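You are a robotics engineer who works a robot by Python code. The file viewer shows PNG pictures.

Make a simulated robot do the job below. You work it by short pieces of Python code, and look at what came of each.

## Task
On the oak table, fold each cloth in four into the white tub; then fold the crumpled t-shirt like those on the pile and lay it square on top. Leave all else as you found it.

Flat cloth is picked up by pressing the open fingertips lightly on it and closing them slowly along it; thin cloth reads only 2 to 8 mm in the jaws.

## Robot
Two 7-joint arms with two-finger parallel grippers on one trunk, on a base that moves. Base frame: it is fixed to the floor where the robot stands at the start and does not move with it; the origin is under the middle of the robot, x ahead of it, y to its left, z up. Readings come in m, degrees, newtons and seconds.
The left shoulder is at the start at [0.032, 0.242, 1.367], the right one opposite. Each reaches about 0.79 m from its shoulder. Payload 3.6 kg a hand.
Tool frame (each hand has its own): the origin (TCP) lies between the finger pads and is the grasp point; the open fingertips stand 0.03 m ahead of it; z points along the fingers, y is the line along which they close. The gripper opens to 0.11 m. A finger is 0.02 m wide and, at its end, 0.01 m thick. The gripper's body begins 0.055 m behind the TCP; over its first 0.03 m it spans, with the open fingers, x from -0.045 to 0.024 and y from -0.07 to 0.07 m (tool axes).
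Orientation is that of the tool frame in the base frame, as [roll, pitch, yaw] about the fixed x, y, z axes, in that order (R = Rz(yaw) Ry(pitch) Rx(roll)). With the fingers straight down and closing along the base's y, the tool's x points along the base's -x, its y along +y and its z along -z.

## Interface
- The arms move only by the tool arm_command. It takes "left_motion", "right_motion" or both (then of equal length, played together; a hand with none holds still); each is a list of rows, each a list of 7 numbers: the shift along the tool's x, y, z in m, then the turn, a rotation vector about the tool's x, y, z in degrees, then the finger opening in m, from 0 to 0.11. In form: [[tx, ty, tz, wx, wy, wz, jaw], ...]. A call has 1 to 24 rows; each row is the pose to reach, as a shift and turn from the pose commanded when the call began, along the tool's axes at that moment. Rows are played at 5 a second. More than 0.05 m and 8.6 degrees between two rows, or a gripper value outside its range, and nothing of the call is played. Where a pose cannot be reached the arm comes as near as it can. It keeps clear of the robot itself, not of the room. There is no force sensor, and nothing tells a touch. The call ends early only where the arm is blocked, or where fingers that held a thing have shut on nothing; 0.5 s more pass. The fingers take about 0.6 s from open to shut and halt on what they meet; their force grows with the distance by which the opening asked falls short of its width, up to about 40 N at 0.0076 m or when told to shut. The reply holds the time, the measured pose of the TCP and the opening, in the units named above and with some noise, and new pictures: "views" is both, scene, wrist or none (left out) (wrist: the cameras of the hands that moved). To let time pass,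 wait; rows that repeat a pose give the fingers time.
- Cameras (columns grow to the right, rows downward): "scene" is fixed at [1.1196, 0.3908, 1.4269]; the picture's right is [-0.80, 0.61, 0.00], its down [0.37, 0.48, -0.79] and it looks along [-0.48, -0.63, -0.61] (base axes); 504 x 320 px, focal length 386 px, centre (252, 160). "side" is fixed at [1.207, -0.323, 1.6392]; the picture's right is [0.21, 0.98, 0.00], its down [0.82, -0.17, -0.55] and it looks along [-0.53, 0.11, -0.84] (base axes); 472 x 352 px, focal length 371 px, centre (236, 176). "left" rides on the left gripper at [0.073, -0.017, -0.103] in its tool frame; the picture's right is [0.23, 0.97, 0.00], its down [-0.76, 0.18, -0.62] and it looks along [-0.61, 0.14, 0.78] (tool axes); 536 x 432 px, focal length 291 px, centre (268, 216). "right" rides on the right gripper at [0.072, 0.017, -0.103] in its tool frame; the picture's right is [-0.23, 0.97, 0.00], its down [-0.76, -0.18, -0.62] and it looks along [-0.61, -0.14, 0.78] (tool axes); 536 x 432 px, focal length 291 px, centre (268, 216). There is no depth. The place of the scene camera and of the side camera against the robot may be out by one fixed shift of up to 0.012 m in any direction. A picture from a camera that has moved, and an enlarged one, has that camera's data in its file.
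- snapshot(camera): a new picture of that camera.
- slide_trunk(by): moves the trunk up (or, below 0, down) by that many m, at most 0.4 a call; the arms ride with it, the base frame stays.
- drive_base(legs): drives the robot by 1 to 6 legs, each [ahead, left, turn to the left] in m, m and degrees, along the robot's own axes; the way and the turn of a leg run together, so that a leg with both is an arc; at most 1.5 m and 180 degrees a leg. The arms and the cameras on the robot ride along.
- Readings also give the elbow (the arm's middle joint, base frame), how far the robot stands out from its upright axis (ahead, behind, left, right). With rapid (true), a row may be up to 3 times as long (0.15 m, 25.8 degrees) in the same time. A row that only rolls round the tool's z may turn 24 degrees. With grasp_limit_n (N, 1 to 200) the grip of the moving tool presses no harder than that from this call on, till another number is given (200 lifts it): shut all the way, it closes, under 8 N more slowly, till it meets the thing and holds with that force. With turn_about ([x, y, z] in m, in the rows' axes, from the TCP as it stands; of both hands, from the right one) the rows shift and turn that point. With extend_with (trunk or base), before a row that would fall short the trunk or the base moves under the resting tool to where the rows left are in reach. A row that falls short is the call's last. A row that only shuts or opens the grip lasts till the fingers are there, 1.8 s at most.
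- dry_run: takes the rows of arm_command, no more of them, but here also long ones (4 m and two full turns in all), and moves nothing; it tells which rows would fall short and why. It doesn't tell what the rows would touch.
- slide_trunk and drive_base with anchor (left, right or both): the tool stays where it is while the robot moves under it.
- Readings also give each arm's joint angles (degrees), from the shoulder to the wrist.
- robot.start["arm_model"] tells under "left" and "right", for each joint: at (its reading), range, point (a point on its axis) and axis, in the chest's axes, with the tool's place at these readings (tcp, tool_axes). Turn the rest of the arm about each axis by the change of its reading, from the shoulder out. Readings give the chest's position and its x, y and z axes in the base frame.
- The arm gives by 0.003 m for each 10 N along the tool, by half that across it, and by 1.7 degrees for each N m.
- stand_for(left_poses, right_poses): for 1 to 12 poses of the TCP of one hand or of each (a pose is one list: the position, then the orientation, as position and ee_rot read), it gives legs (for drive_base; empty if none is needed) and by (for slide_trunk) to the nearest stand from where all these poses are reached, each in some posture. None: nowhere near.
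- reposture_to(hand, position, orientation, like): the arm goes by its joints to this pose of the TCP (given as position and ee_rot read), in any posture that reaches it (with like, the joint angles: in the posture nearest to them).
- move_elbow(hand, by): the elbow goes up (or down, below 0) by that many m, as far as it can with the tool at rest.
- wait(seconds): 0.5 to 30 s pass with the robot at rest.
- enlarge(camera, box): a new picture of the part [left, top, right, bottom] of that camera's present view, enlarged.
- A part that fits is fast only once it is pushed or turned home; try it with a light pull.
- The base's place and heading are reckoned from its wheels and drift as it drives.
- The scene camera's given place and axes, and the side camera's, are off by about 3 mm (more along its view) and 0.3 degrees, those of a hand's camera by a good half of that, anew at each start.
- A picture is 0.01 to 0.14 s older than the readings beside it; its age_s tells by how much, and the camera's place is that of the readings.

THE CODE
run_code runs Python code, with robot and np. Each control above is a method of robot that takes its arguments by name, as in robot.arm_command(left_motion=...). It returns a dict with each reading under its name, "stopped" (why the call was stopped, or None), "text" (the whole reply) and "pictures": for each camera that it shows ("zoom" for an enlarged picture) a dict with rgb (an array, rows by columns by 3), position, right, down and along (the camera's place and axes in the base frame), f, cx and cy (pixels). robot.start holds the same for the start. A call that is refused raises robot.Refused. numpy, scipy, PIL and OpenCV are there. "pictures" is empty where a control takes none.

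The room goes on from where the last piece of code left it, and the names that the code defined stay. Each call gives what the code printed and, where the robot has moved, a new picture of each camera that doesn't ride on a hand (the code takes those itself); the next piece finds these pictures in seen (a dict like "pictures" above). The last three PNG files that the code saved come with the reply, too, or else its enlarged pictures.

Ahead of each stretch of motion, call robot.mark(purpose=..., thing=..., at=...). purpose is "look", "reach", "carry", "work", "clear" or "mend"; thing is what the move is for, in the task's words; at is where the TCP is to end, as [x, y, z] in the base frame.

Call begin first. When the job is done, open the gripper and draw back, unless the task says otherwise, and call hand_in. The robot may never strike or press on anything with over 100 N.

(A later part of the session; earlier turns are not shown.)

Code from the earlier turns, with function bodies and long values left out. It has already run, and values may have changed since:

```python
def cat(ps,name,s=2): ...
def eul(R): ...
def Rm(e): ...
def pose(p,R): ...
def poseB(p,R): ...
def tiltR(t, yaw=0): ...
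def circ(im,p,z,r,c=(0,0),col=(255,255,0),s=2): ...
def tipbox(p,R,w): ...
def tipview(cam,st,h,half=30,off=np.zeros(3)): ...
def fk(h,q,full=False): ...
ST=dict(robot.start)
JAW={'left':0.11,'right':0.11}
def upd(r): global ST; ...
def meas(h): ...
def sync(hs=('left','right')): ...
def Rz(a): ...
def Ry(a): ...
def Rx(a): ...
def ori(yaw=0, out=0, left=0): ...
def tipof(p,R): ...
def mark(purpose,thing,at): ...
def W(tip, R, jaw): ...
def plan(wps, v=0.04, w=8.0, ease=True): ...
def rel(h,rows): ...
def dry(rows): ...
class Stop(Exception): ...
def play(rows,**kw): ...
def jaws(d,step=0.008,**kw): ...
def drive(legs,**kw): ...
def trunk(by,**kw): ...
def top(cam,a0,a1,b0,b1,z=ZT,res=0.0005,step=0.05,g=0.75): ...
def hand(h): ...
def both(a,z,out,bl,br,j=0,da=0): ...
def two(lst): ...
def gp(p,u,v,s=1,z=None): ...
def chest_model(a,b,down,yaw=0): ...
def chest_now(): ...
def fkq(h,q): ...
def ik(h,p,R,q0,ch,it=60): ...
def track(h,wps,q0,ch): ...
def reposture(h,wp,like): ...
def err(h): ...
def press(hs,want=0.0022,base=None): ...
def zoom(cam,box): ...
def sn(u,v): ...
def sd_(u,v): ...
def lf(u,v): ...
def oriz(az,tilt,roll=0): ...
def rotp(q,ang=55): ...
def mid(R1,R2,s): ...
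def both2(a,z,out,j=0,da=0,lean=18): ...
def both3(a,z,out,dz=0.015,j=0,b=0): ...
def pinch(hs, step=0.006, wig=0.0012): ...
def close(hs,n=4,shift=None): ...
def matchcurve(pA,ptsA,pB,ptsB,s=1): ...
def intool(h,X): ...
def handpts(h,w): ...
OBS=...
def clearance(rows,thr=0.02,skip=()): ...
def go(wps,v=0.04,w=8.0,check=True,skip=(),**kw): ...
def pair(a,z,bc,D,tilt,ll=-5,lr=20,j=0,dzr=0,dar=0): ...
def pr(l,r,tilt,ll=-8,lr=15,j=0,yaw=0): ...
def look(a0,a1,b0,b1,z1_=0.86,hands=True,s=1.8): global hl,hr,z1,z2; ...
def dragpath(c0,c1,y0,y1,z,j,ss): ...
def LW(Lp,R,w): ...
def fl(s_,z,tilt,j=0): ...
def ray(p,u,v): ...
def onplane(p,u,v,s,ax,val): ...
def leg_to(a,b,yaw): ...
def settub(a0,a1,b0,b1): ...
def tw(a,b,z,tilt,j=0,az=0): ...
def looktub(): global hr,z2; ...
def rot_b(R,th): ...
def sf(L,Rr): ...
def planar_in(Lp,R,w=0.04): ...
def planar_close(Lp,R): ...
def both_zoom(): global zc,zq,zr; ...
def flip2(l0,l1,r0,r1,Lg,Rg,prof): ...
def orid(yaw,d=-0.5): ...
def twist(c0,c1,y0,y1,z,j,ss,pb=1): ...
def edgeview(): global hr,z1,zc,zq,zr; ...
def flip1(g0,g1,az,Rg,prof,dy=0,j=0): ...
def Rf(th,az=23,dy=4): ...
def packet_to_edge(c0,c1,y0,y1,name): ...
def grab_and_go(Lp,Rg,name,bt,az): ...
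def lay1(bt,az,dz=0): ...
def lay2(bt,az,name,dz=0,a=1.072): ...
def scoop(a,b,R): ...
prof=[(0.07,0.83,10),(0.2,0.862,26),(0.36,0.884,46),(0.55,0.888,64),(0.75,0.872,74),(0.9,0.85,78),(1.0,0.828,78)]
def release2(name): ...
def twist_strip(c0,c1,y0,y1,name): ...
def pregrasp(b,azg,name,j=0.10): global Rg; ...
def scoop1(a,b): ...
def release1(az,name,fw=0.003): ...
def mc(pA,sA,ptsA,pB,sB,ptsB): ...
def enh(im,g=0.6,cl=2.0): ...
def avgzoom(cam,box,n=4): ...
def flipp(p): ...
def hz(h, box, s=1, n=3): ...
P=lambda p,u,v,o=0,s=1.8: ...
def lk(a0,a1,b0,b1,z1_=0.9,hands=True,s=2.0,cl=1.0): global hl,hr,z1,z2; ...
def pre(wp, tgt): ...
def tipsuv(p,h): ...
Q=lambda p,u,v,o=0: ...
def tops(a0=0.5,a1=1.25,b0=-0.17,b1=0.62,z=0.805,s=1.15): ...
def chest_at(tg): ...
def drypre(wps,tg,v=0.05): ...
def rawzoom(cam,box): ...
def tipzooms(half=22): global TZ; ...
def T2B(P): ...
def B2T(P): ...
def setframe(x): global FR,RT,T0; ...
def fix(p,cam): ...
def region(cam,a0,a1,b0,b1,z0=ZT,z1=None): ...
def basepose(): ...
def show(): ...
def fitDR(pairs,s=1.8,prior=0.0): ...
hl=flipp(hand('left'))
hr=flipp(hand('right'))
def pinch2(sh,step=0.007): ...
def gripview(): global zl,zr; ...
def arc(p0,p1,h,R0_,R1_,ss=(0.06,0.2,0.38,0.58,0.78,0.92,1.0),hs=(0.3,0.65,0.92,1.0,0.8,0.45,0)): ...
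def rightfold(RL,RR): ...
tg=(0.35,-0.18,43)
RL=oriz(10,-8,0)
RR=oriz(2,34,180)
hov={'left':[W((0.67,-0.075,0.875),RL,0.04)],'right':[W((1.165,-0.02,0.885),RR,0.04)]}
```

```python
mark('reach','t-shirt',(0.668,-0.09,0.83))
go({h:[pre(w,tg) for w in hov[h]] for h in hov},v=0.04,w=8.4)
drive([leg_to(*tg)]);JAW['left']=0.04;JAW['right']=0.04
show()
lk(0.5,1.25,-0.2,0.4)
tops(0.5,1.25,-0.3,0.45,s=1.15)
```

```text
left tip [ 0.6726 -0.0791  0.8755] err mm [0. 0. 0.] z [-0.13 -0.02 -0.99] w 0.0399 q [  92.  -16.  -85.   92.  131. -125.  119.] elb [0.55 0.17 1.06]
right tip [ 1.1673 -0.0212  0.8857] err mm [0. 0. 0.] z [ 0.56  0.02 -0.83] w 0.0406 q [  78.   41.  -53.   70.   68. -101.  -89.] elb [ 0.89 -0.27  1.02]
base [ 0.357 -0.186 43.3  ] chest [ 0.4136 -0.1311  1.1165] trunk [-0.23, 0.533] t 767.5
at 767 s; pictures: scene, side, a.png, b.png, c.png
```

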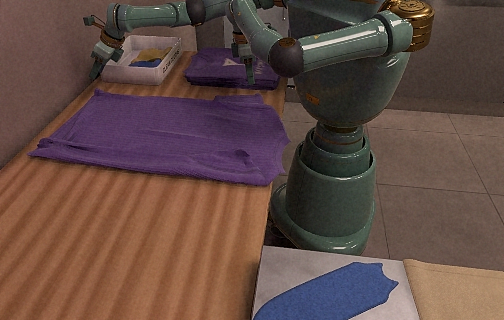

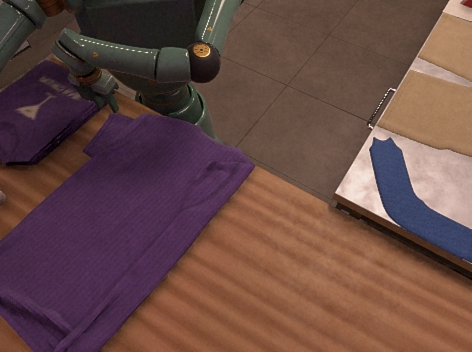

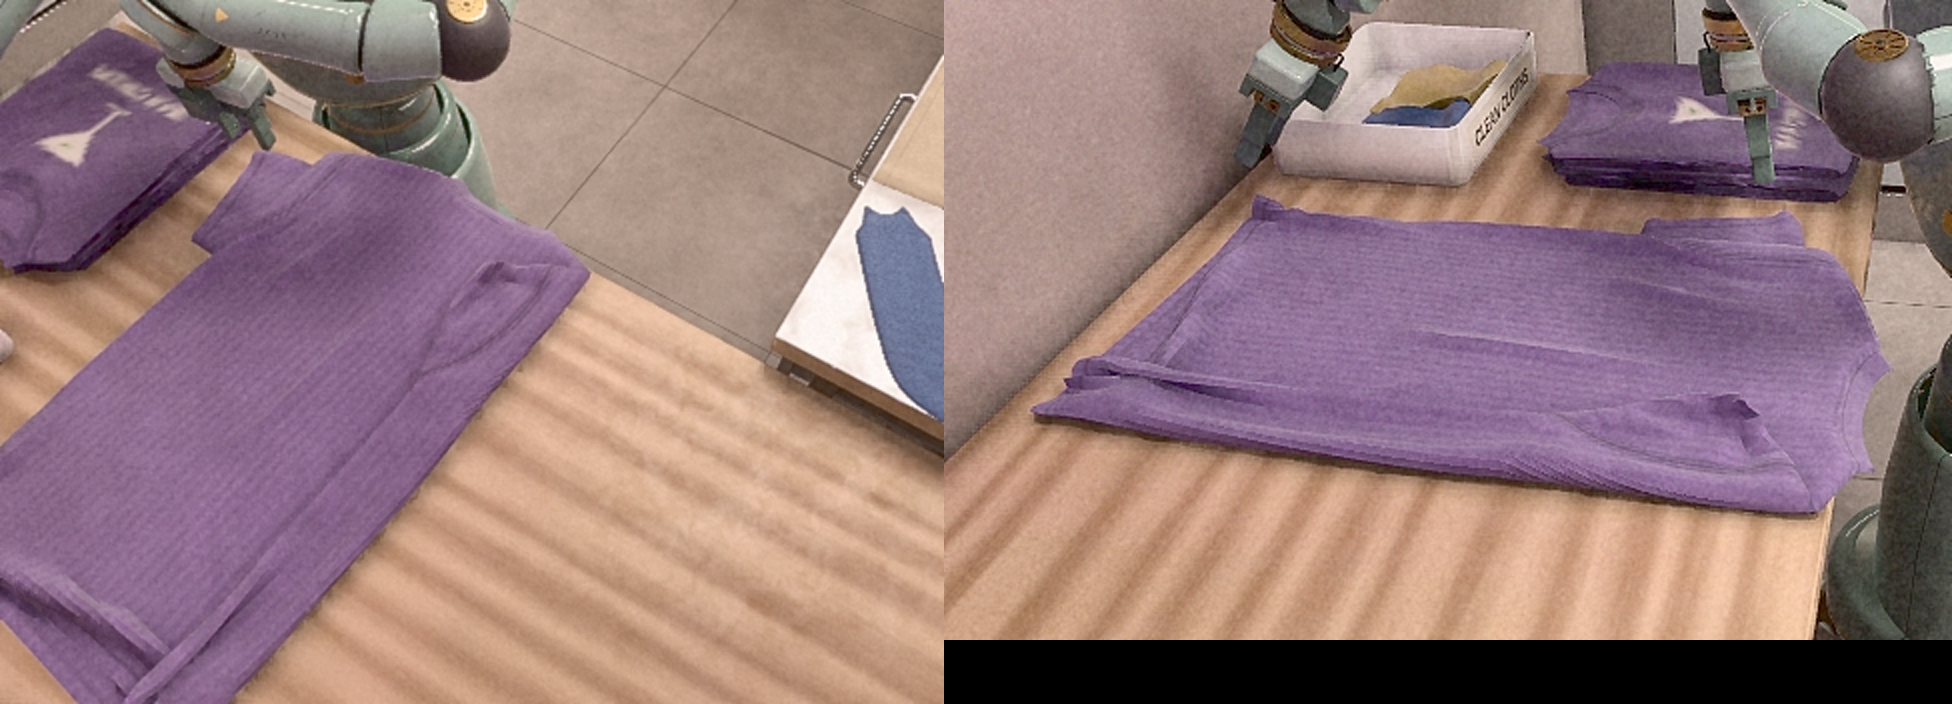

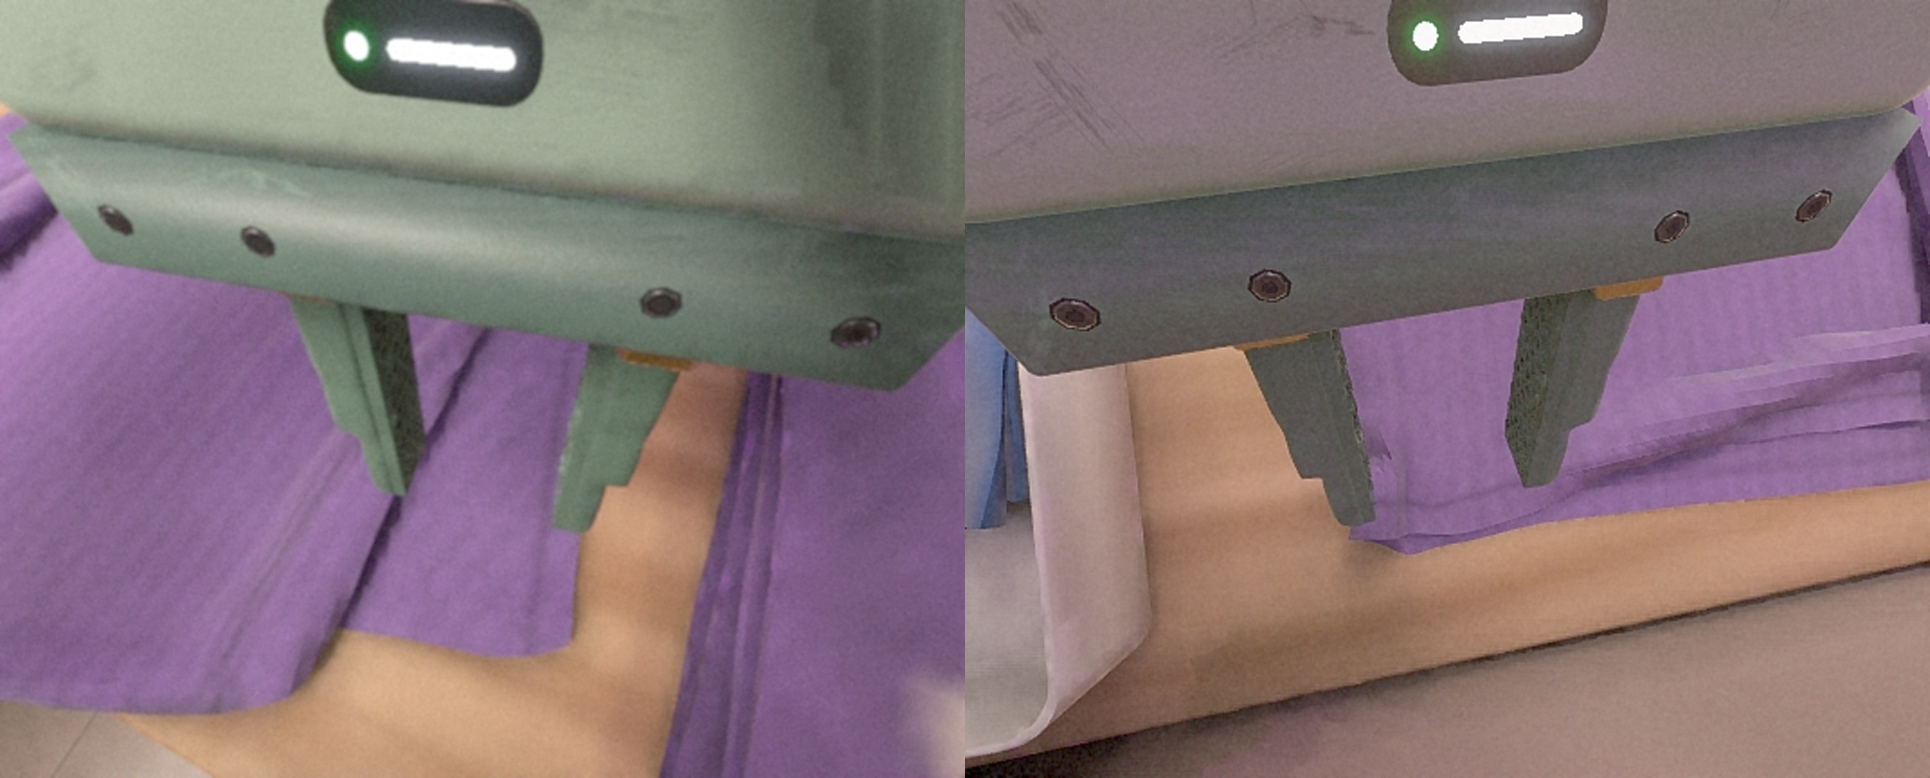

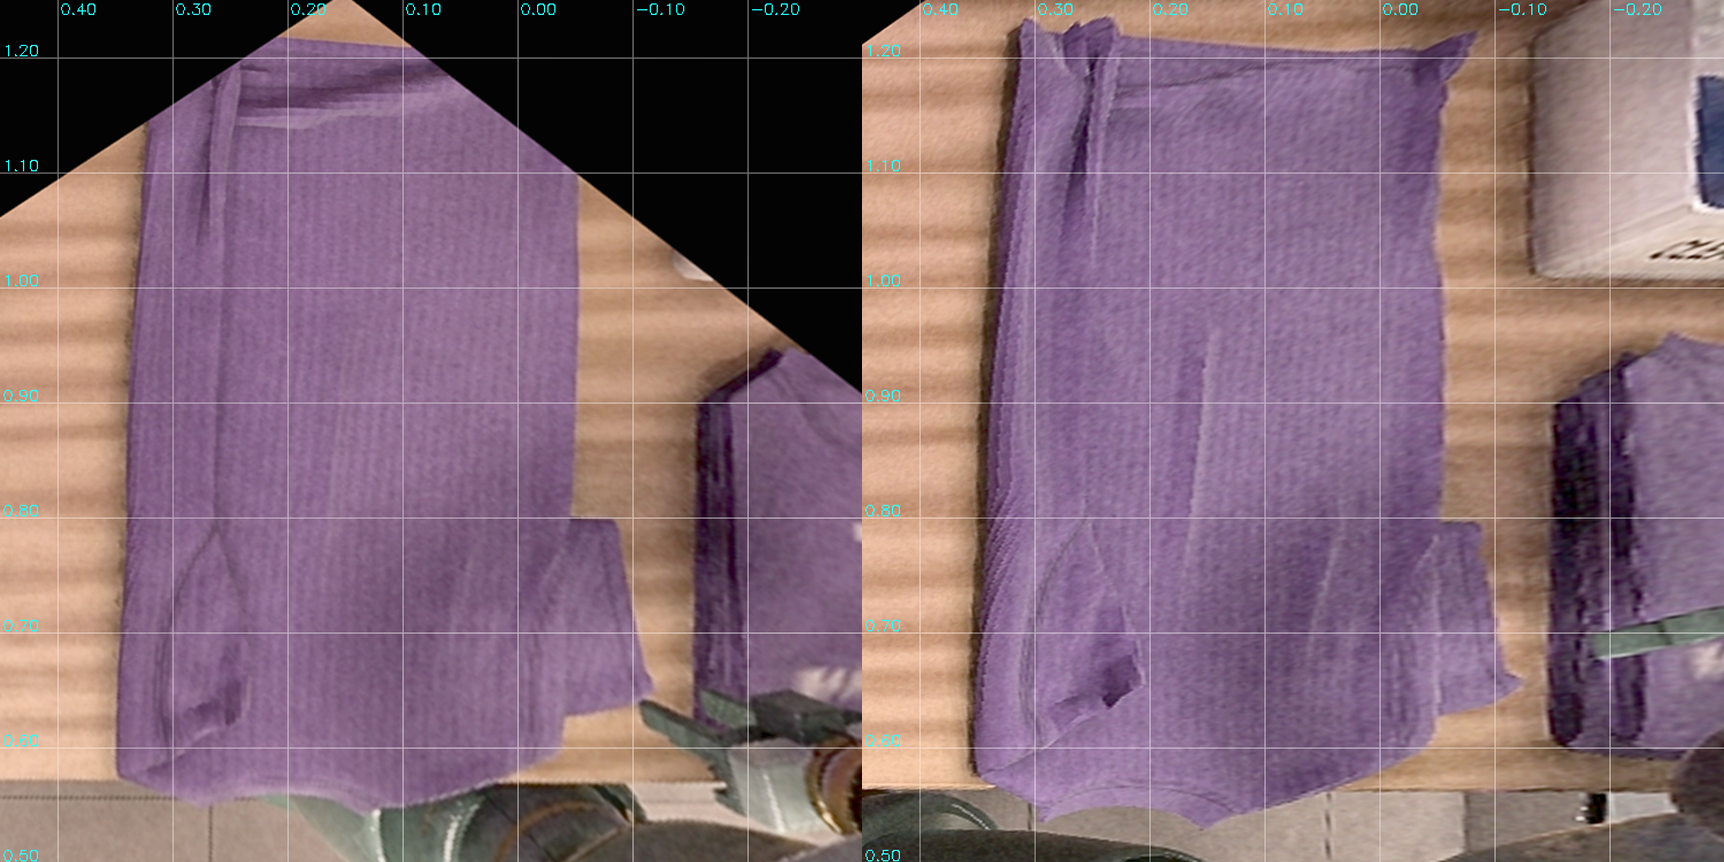

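```python
A=[enh(top(hl,0.55,0.8,-0.2,0.05,z=0.803,res=0.0005,step=0.05,g=1),0.7,1.0),enh(top('side',0.55,0.8,-0.2,0.05,z=0.803,res=0.0005,step=0.05,g=1),0.55,1.0),enh(top('scene',0.55,0.8,-0.2,0.05,z=0.803,res=0.0005,step=0.05,g=1),0.6,1.0)]
cat(A,'a.png',1.3)
A=[enh(top(hr,1.03,1.28,-0.17,0.13,z=0.803,res=0.0005,step=0.05,g=1),0.7,1.0),enh(top('scene',1.03,1.28,-0.17,0.13,z=0.803,res=0.0005,step=0.05,g=1),0.6,1.0)]
cat(A,'b.png',1.5)
```

```text
at 767 s; pictures: a.png, b.png
```

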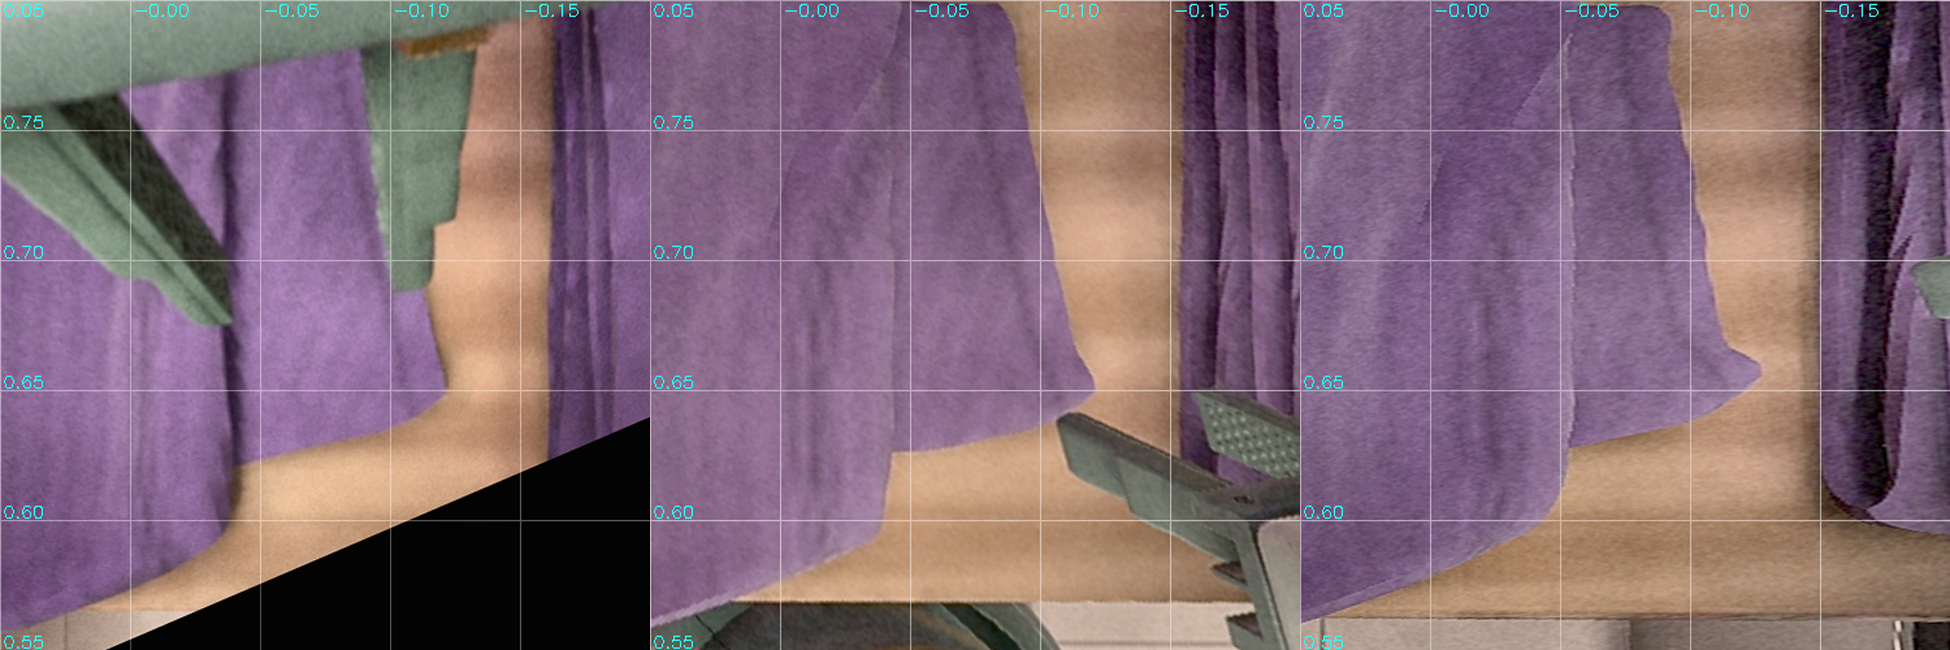

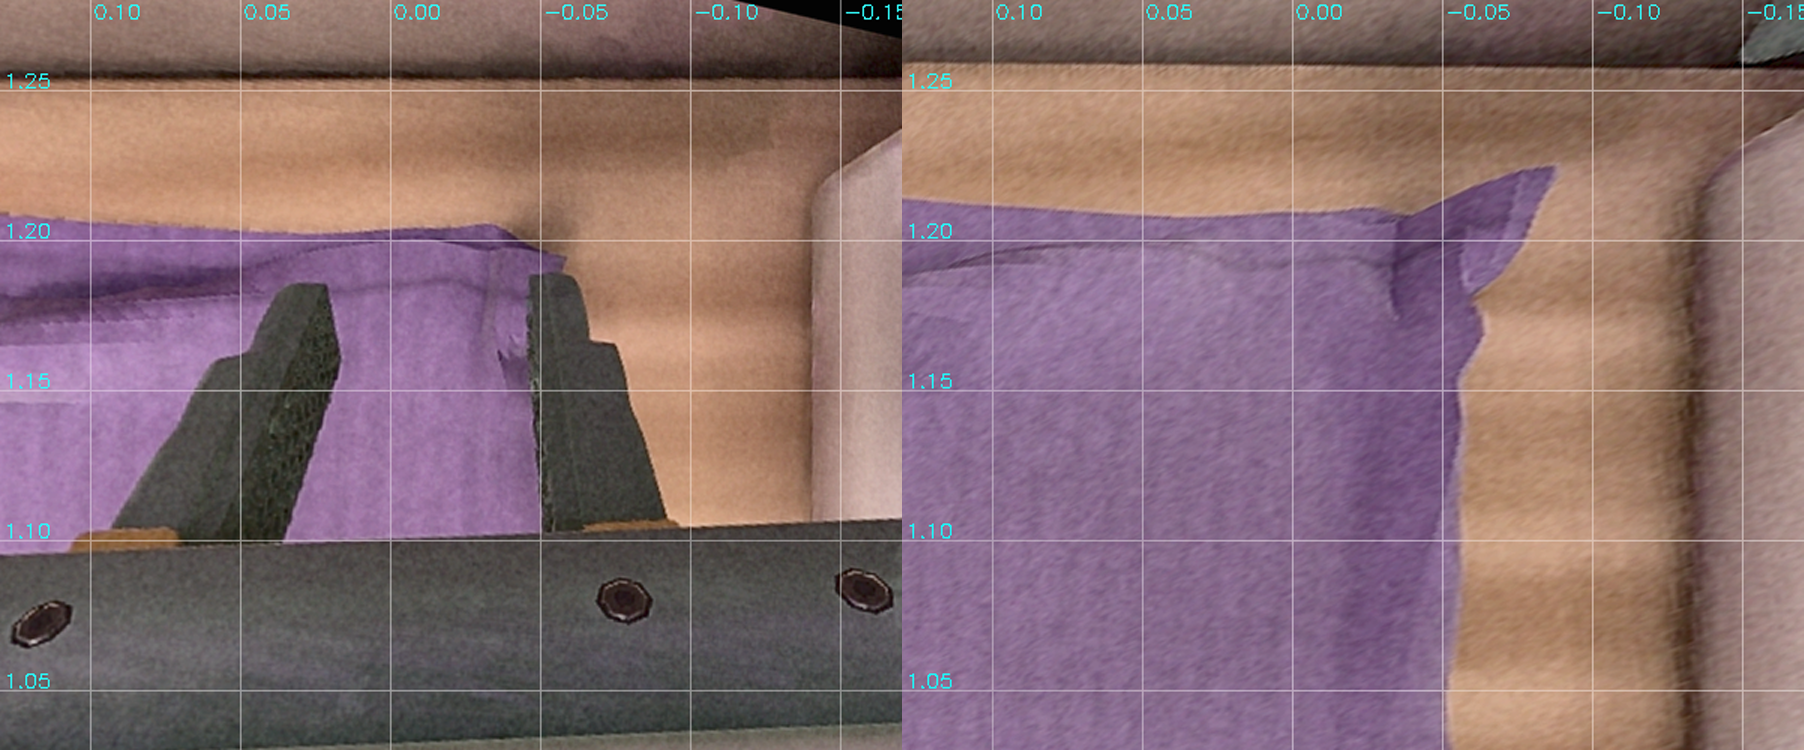

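```python
lk(0.53,0.85,0.12,0.38,0.82,hands=False,cl=2.5)
z1=region('side',1.0,1.24,0.1,0.36,0.8,0.83);z2=region('scene',1.0,1.24,0.1,0.36,0.8,0.83)
cat([enh(z1['rgb'],0.55,2.5),enh(z2['rgb'],0.6,2.5)],'b.png',2)
```

```text
at 767 s; pictures: a.png, b.png
```

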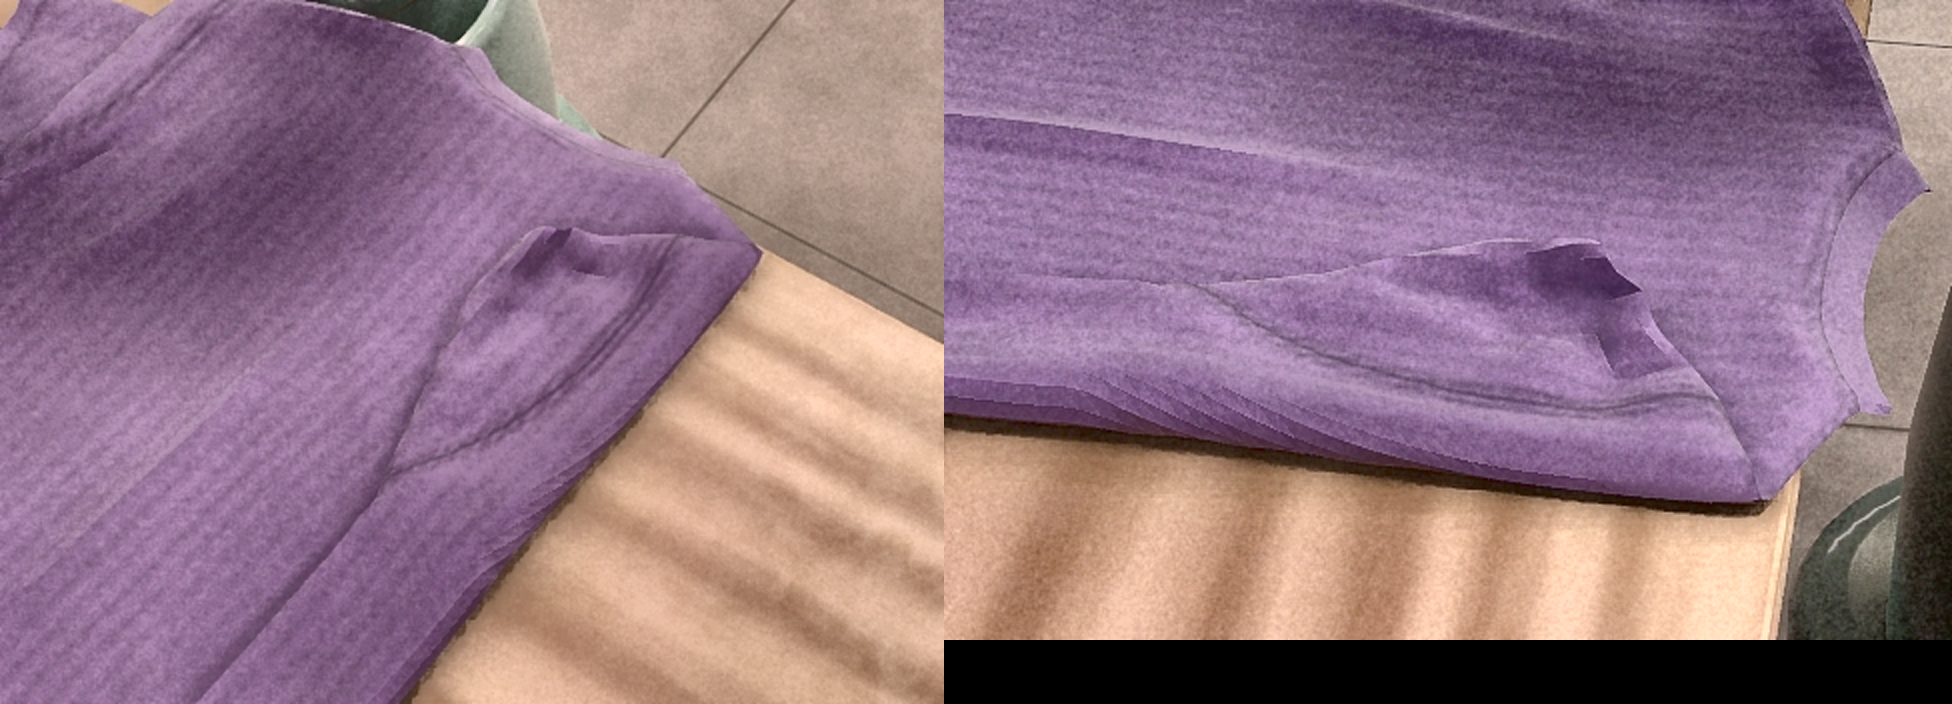

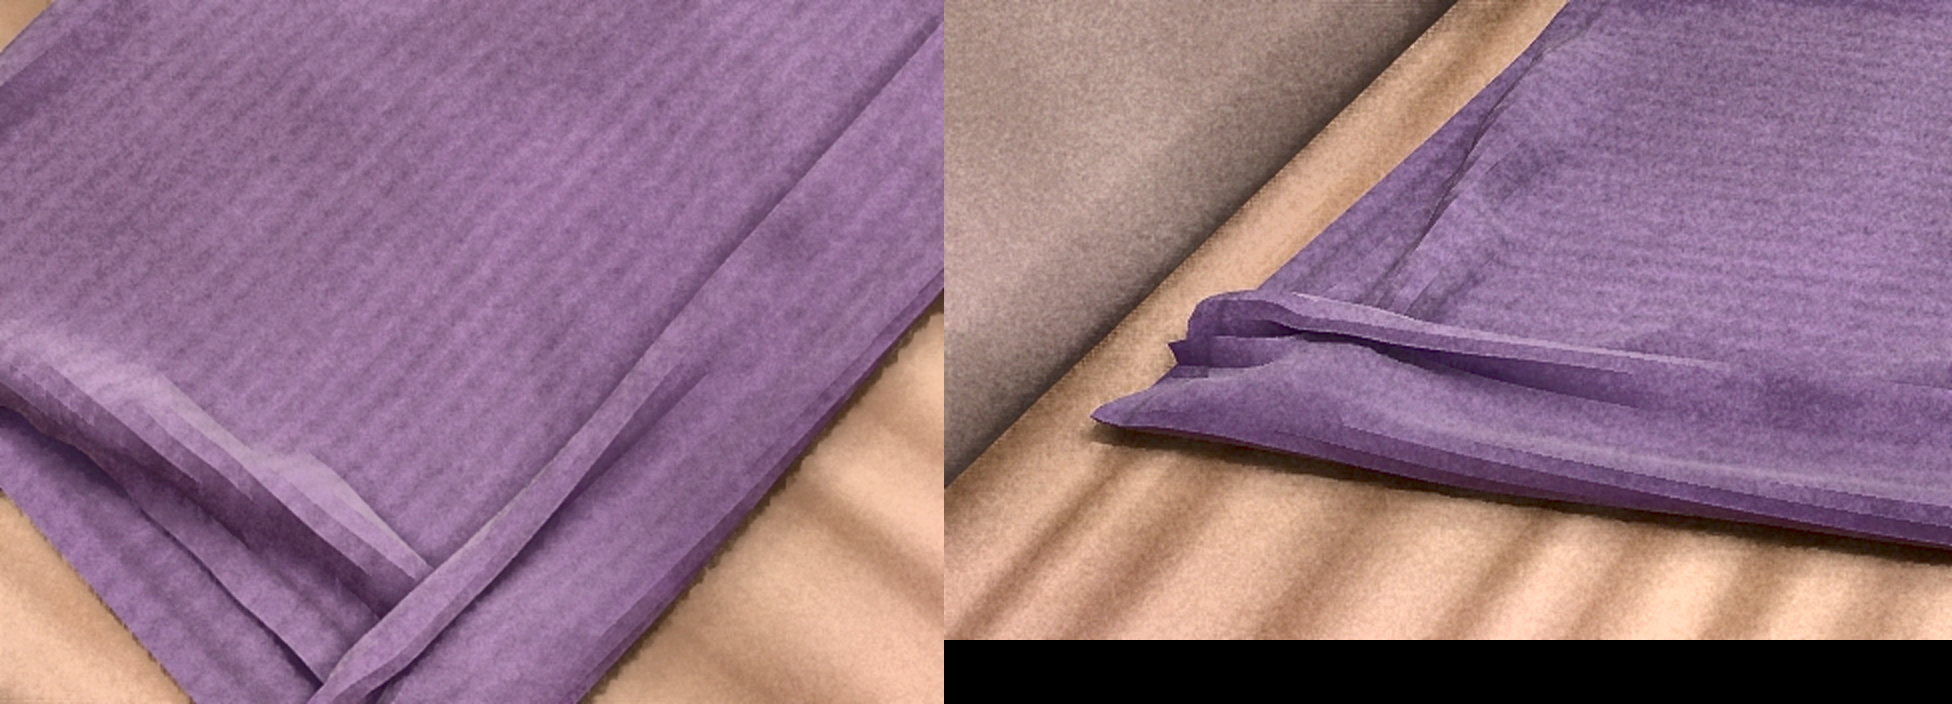

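```python
wl,wr=rightfold(RL,RR)
wp={'left':[W((0.668,-0.096,0.825),RL,0.04),W((0.668,-0.097,0.7995),RL,0.04)],'right':[W((1.181,-0.037,0.835),RR,0.044),W((1.183,-0.037,0.8055),RR,0.044)]}
rows=plan({'left':wp['left']+wl,'right':wp['right']+wr},0.05,8.5);print(dry(rows),clearance(rows,skip=('table',)))
mark('reach','t-shirt',(0.668,-0.097,0.83))
go(wp,v=[0.03,0.012],w=8,skip=('table',))
press(['left','right'],0.0014)
lk(0.55,1.25,-0.16,0.1,0.86)
```

```text
every row is in reach {}
press {'left': (np.float64(0.7995), np.float64(3.1)), 'right': (np.float64(0.8009), np.float64(1.1))}
at 771 s; pictures: scene, side, a.png, b.png
```

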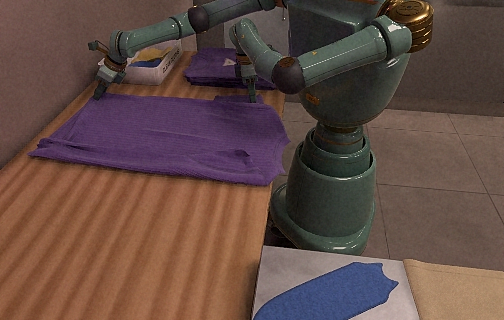

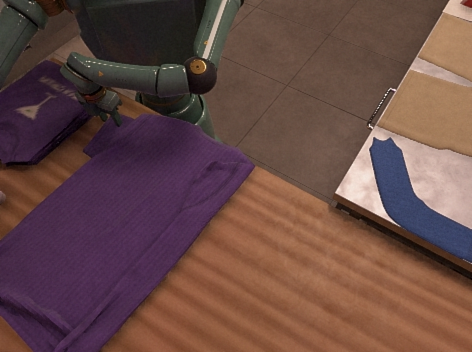

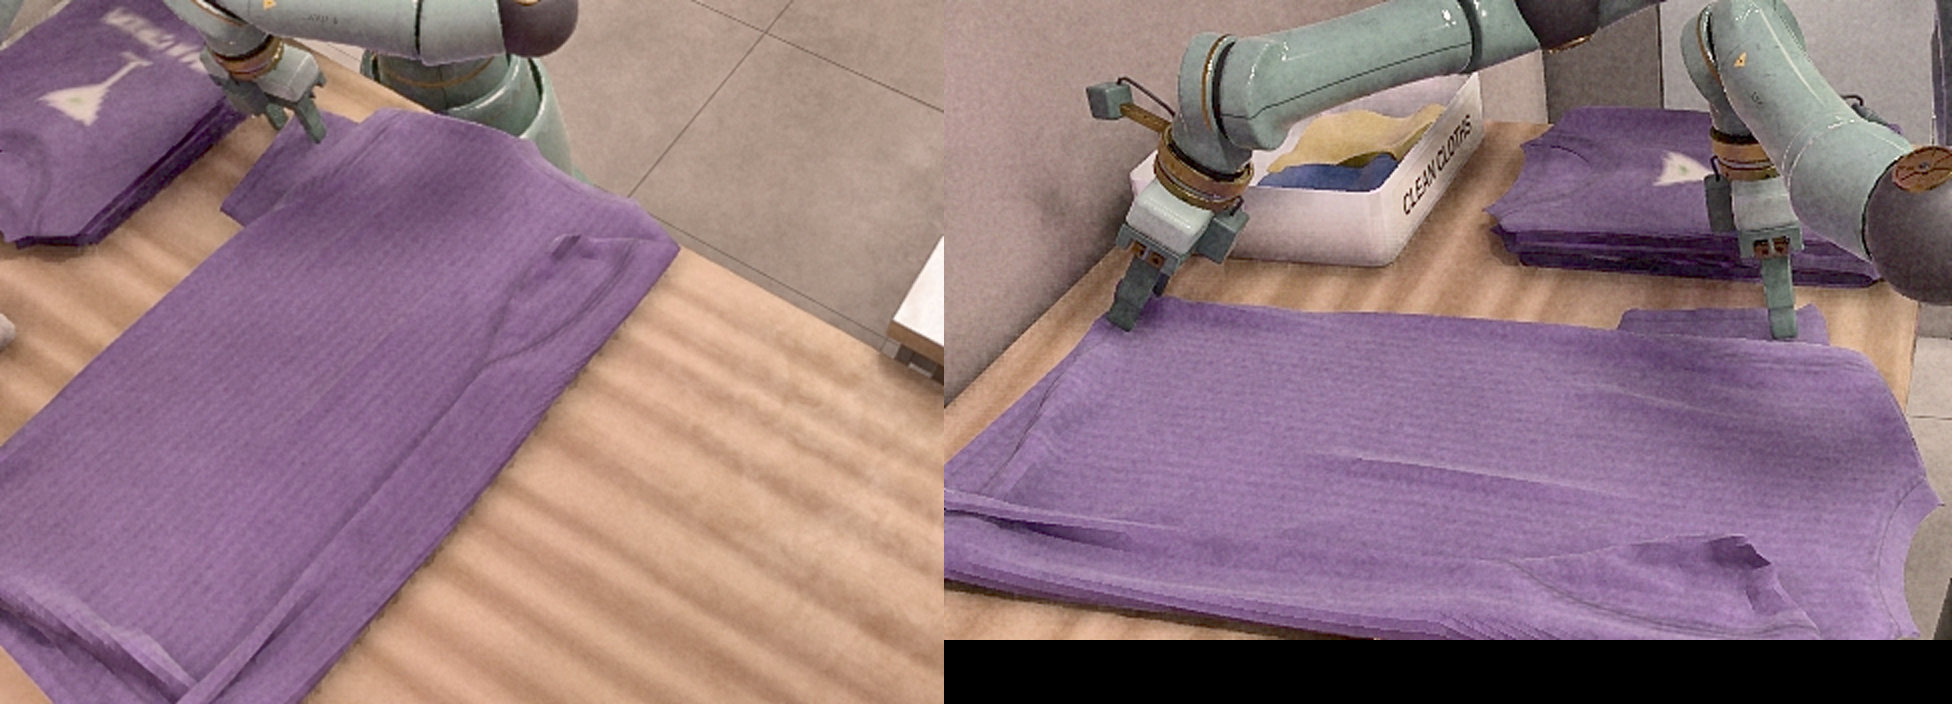

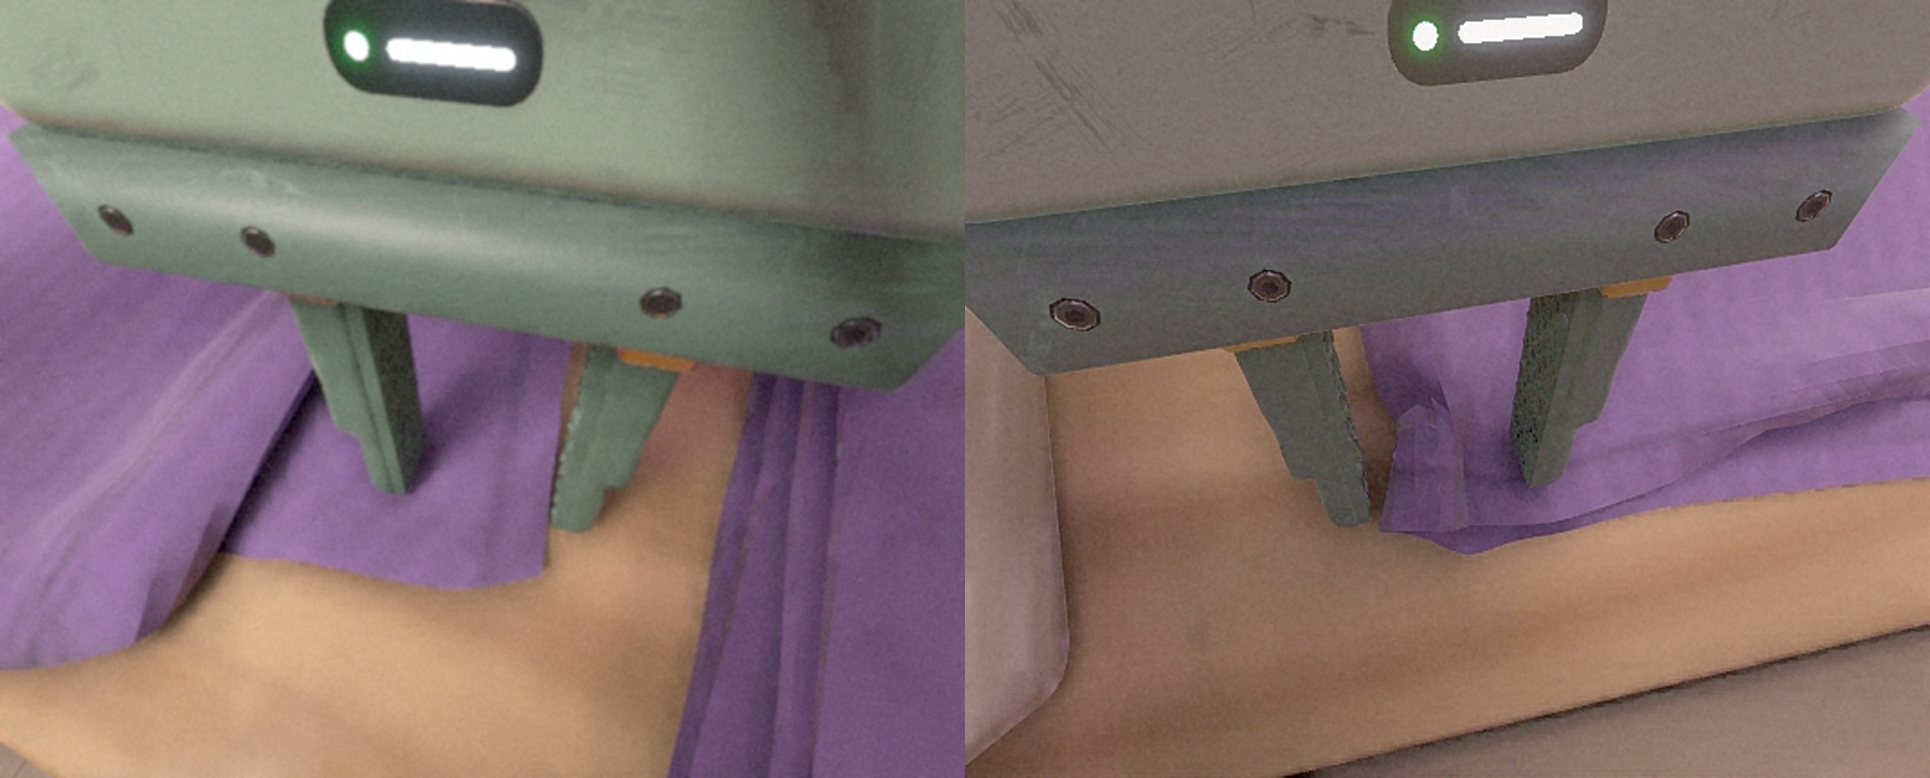

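```python
mark('work','t-shirt',(0.668,-0.089,0.83))
pinch2({'left':(0,0.008,0.001),'right':(0,0.010,0.0)})
show()
lk(0.55,1.25,-0.16,0.1,0.86)
```

```text
pinch {'left': 0.0059, 'right': 0.0033} 772.7
left tip [ 0.6678 -0.0902  0.8029] err mm [-0.3 -1.2  2.4] z [-0.13 -0.02 -0.99] w 0.0059 q [  81.  -17.  -91.   90.  118. -121.  114.] elb [0.54 0.16 1.  ]
right tip [ 1.1826 -0.0282  0.8022] err mm [-0.5 -1.3  1.2] z [ 0.56  0.02 -0.83] w 0.0033 q [ 72.  38. -55.  60.  58. -85. -95.] elb [ 0.88 -0.26  1.  ]
base [ 0.357 -0.185 43.3  ] chest [ 0.4129 -0.131   1.116 ] trunk [-0.23, 0.533] t 772.7
at 773 s; pictures: scene, side, a.png, b.png
```

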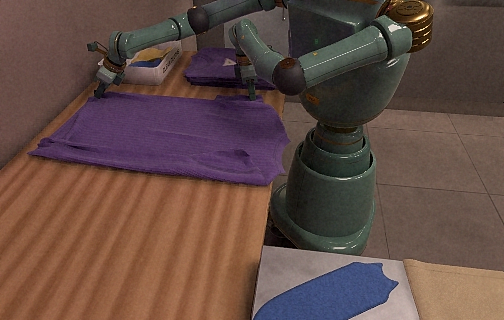

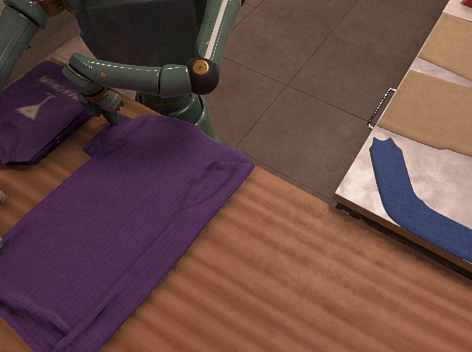

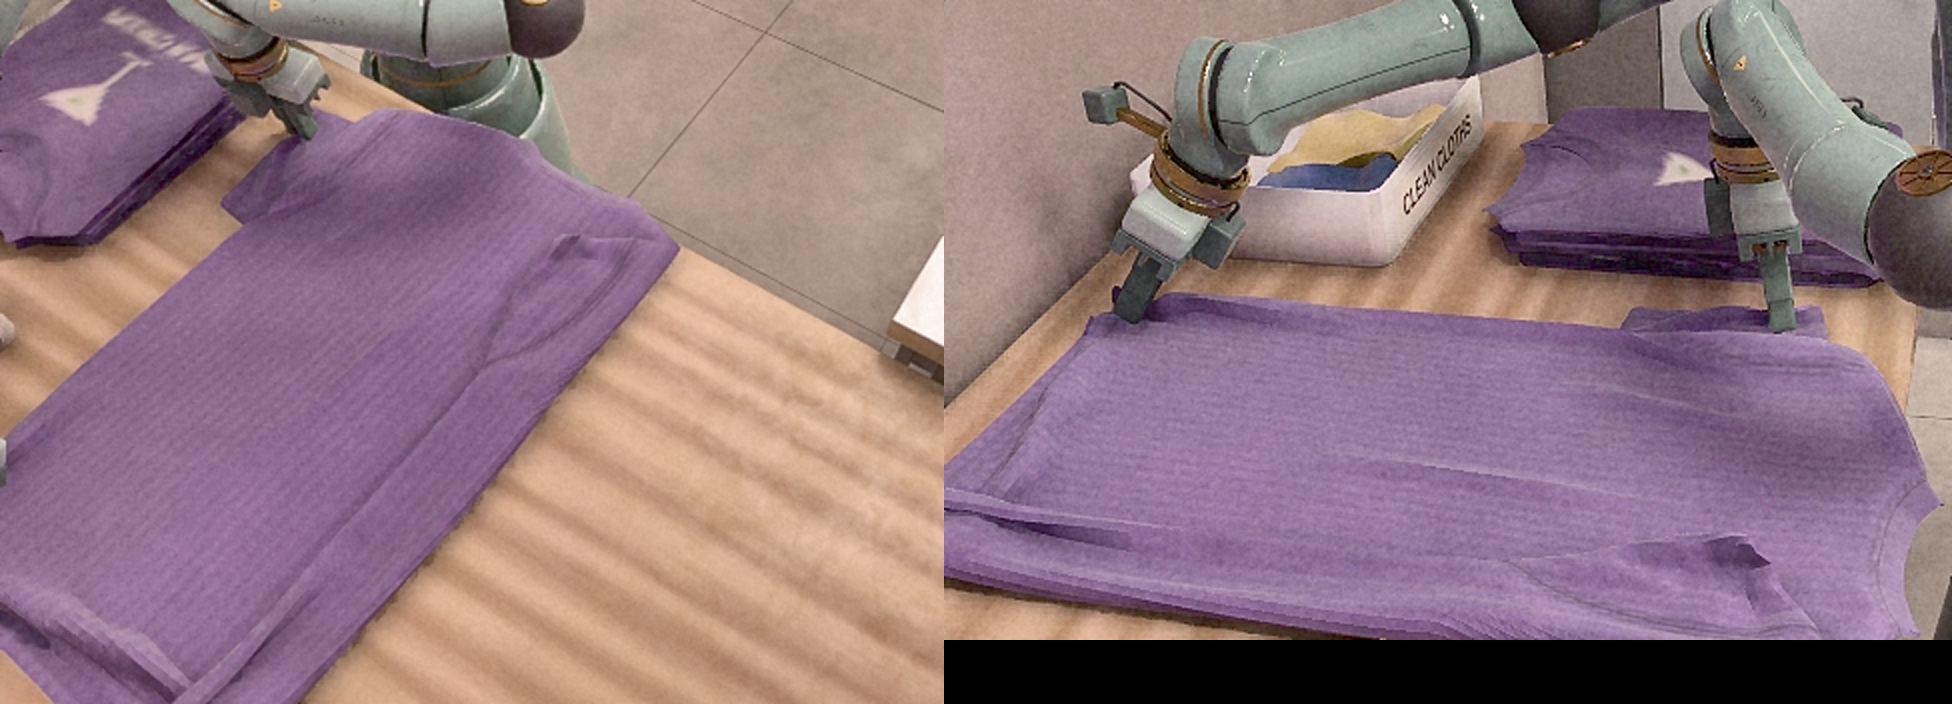

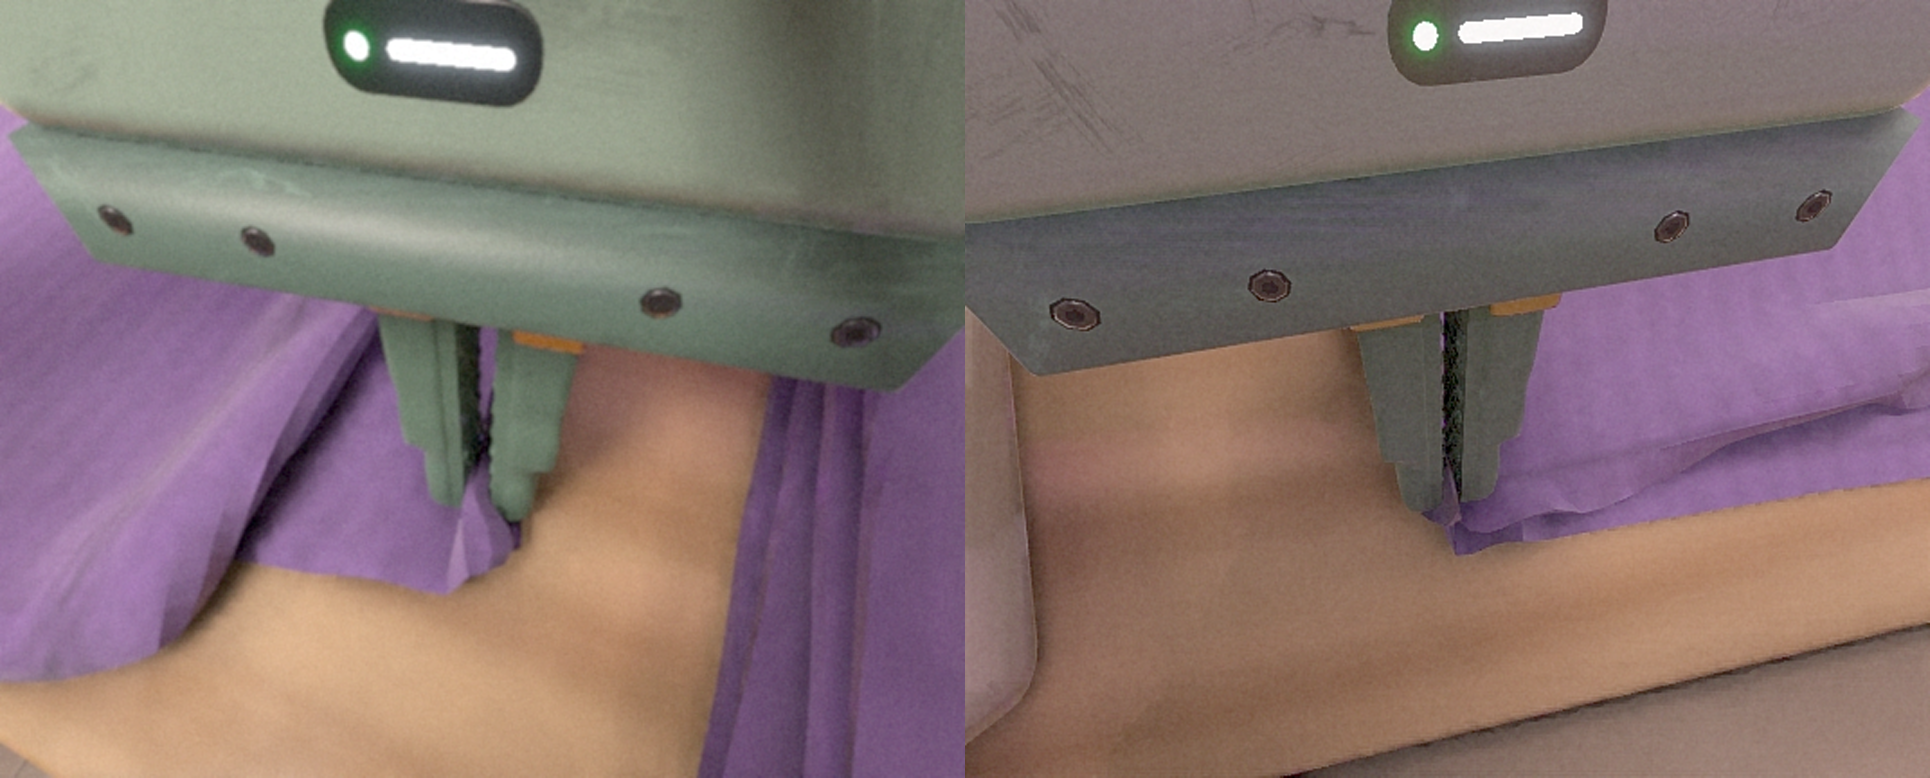

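```python
wl=arc((0.668,-0.089,0.803),(0.655,0.26,0.826),0.115,RL,Rx(-25)@oriz(-10,0,0))
wr=arc((1.183,-0.027,0.805),(1.183,0.118,0.824),0.05,RR,Rx(8)@oriz(8,42,180))
mark('work','t-shirt',(0.655,0.26,0.85))
go({'left':wl[:6],'right':wr[:6]},v=0.028,w=7,skip=('table',))
show()
lk(0.55,1.25,-0.1,0.36,0.9)
tops(0.5,1.25,-0.2,0.45,s=1.15)
```

```text
left tip [0.6555 0.2331 0.8754] err mm [-0.7  1.1 -0.5] z [-0.   -0.39 -0.92] w 0.0033 q [  73.   24.  -51.   88.  137. -138.   58.] elb [0.38 0.32 0.98]
right tip [1.1827 0.1072 0.8444] err mm [-0.3  0.8 -0.7] z [ 0.66  0.18 -0.73] w 0.0033 q [ 82.  21. -59.  41.  47. -70. -99.] elb [ 0.86 -0.16  1.02]
base [ 0.357 -0.185 43.3  ] chest [ 0.4135 -0.1306  1.1169] trunk [-0.23, 0.533] t 776.6
at 777 s; pictures: scene, side, a.png, b.png, c.png
```

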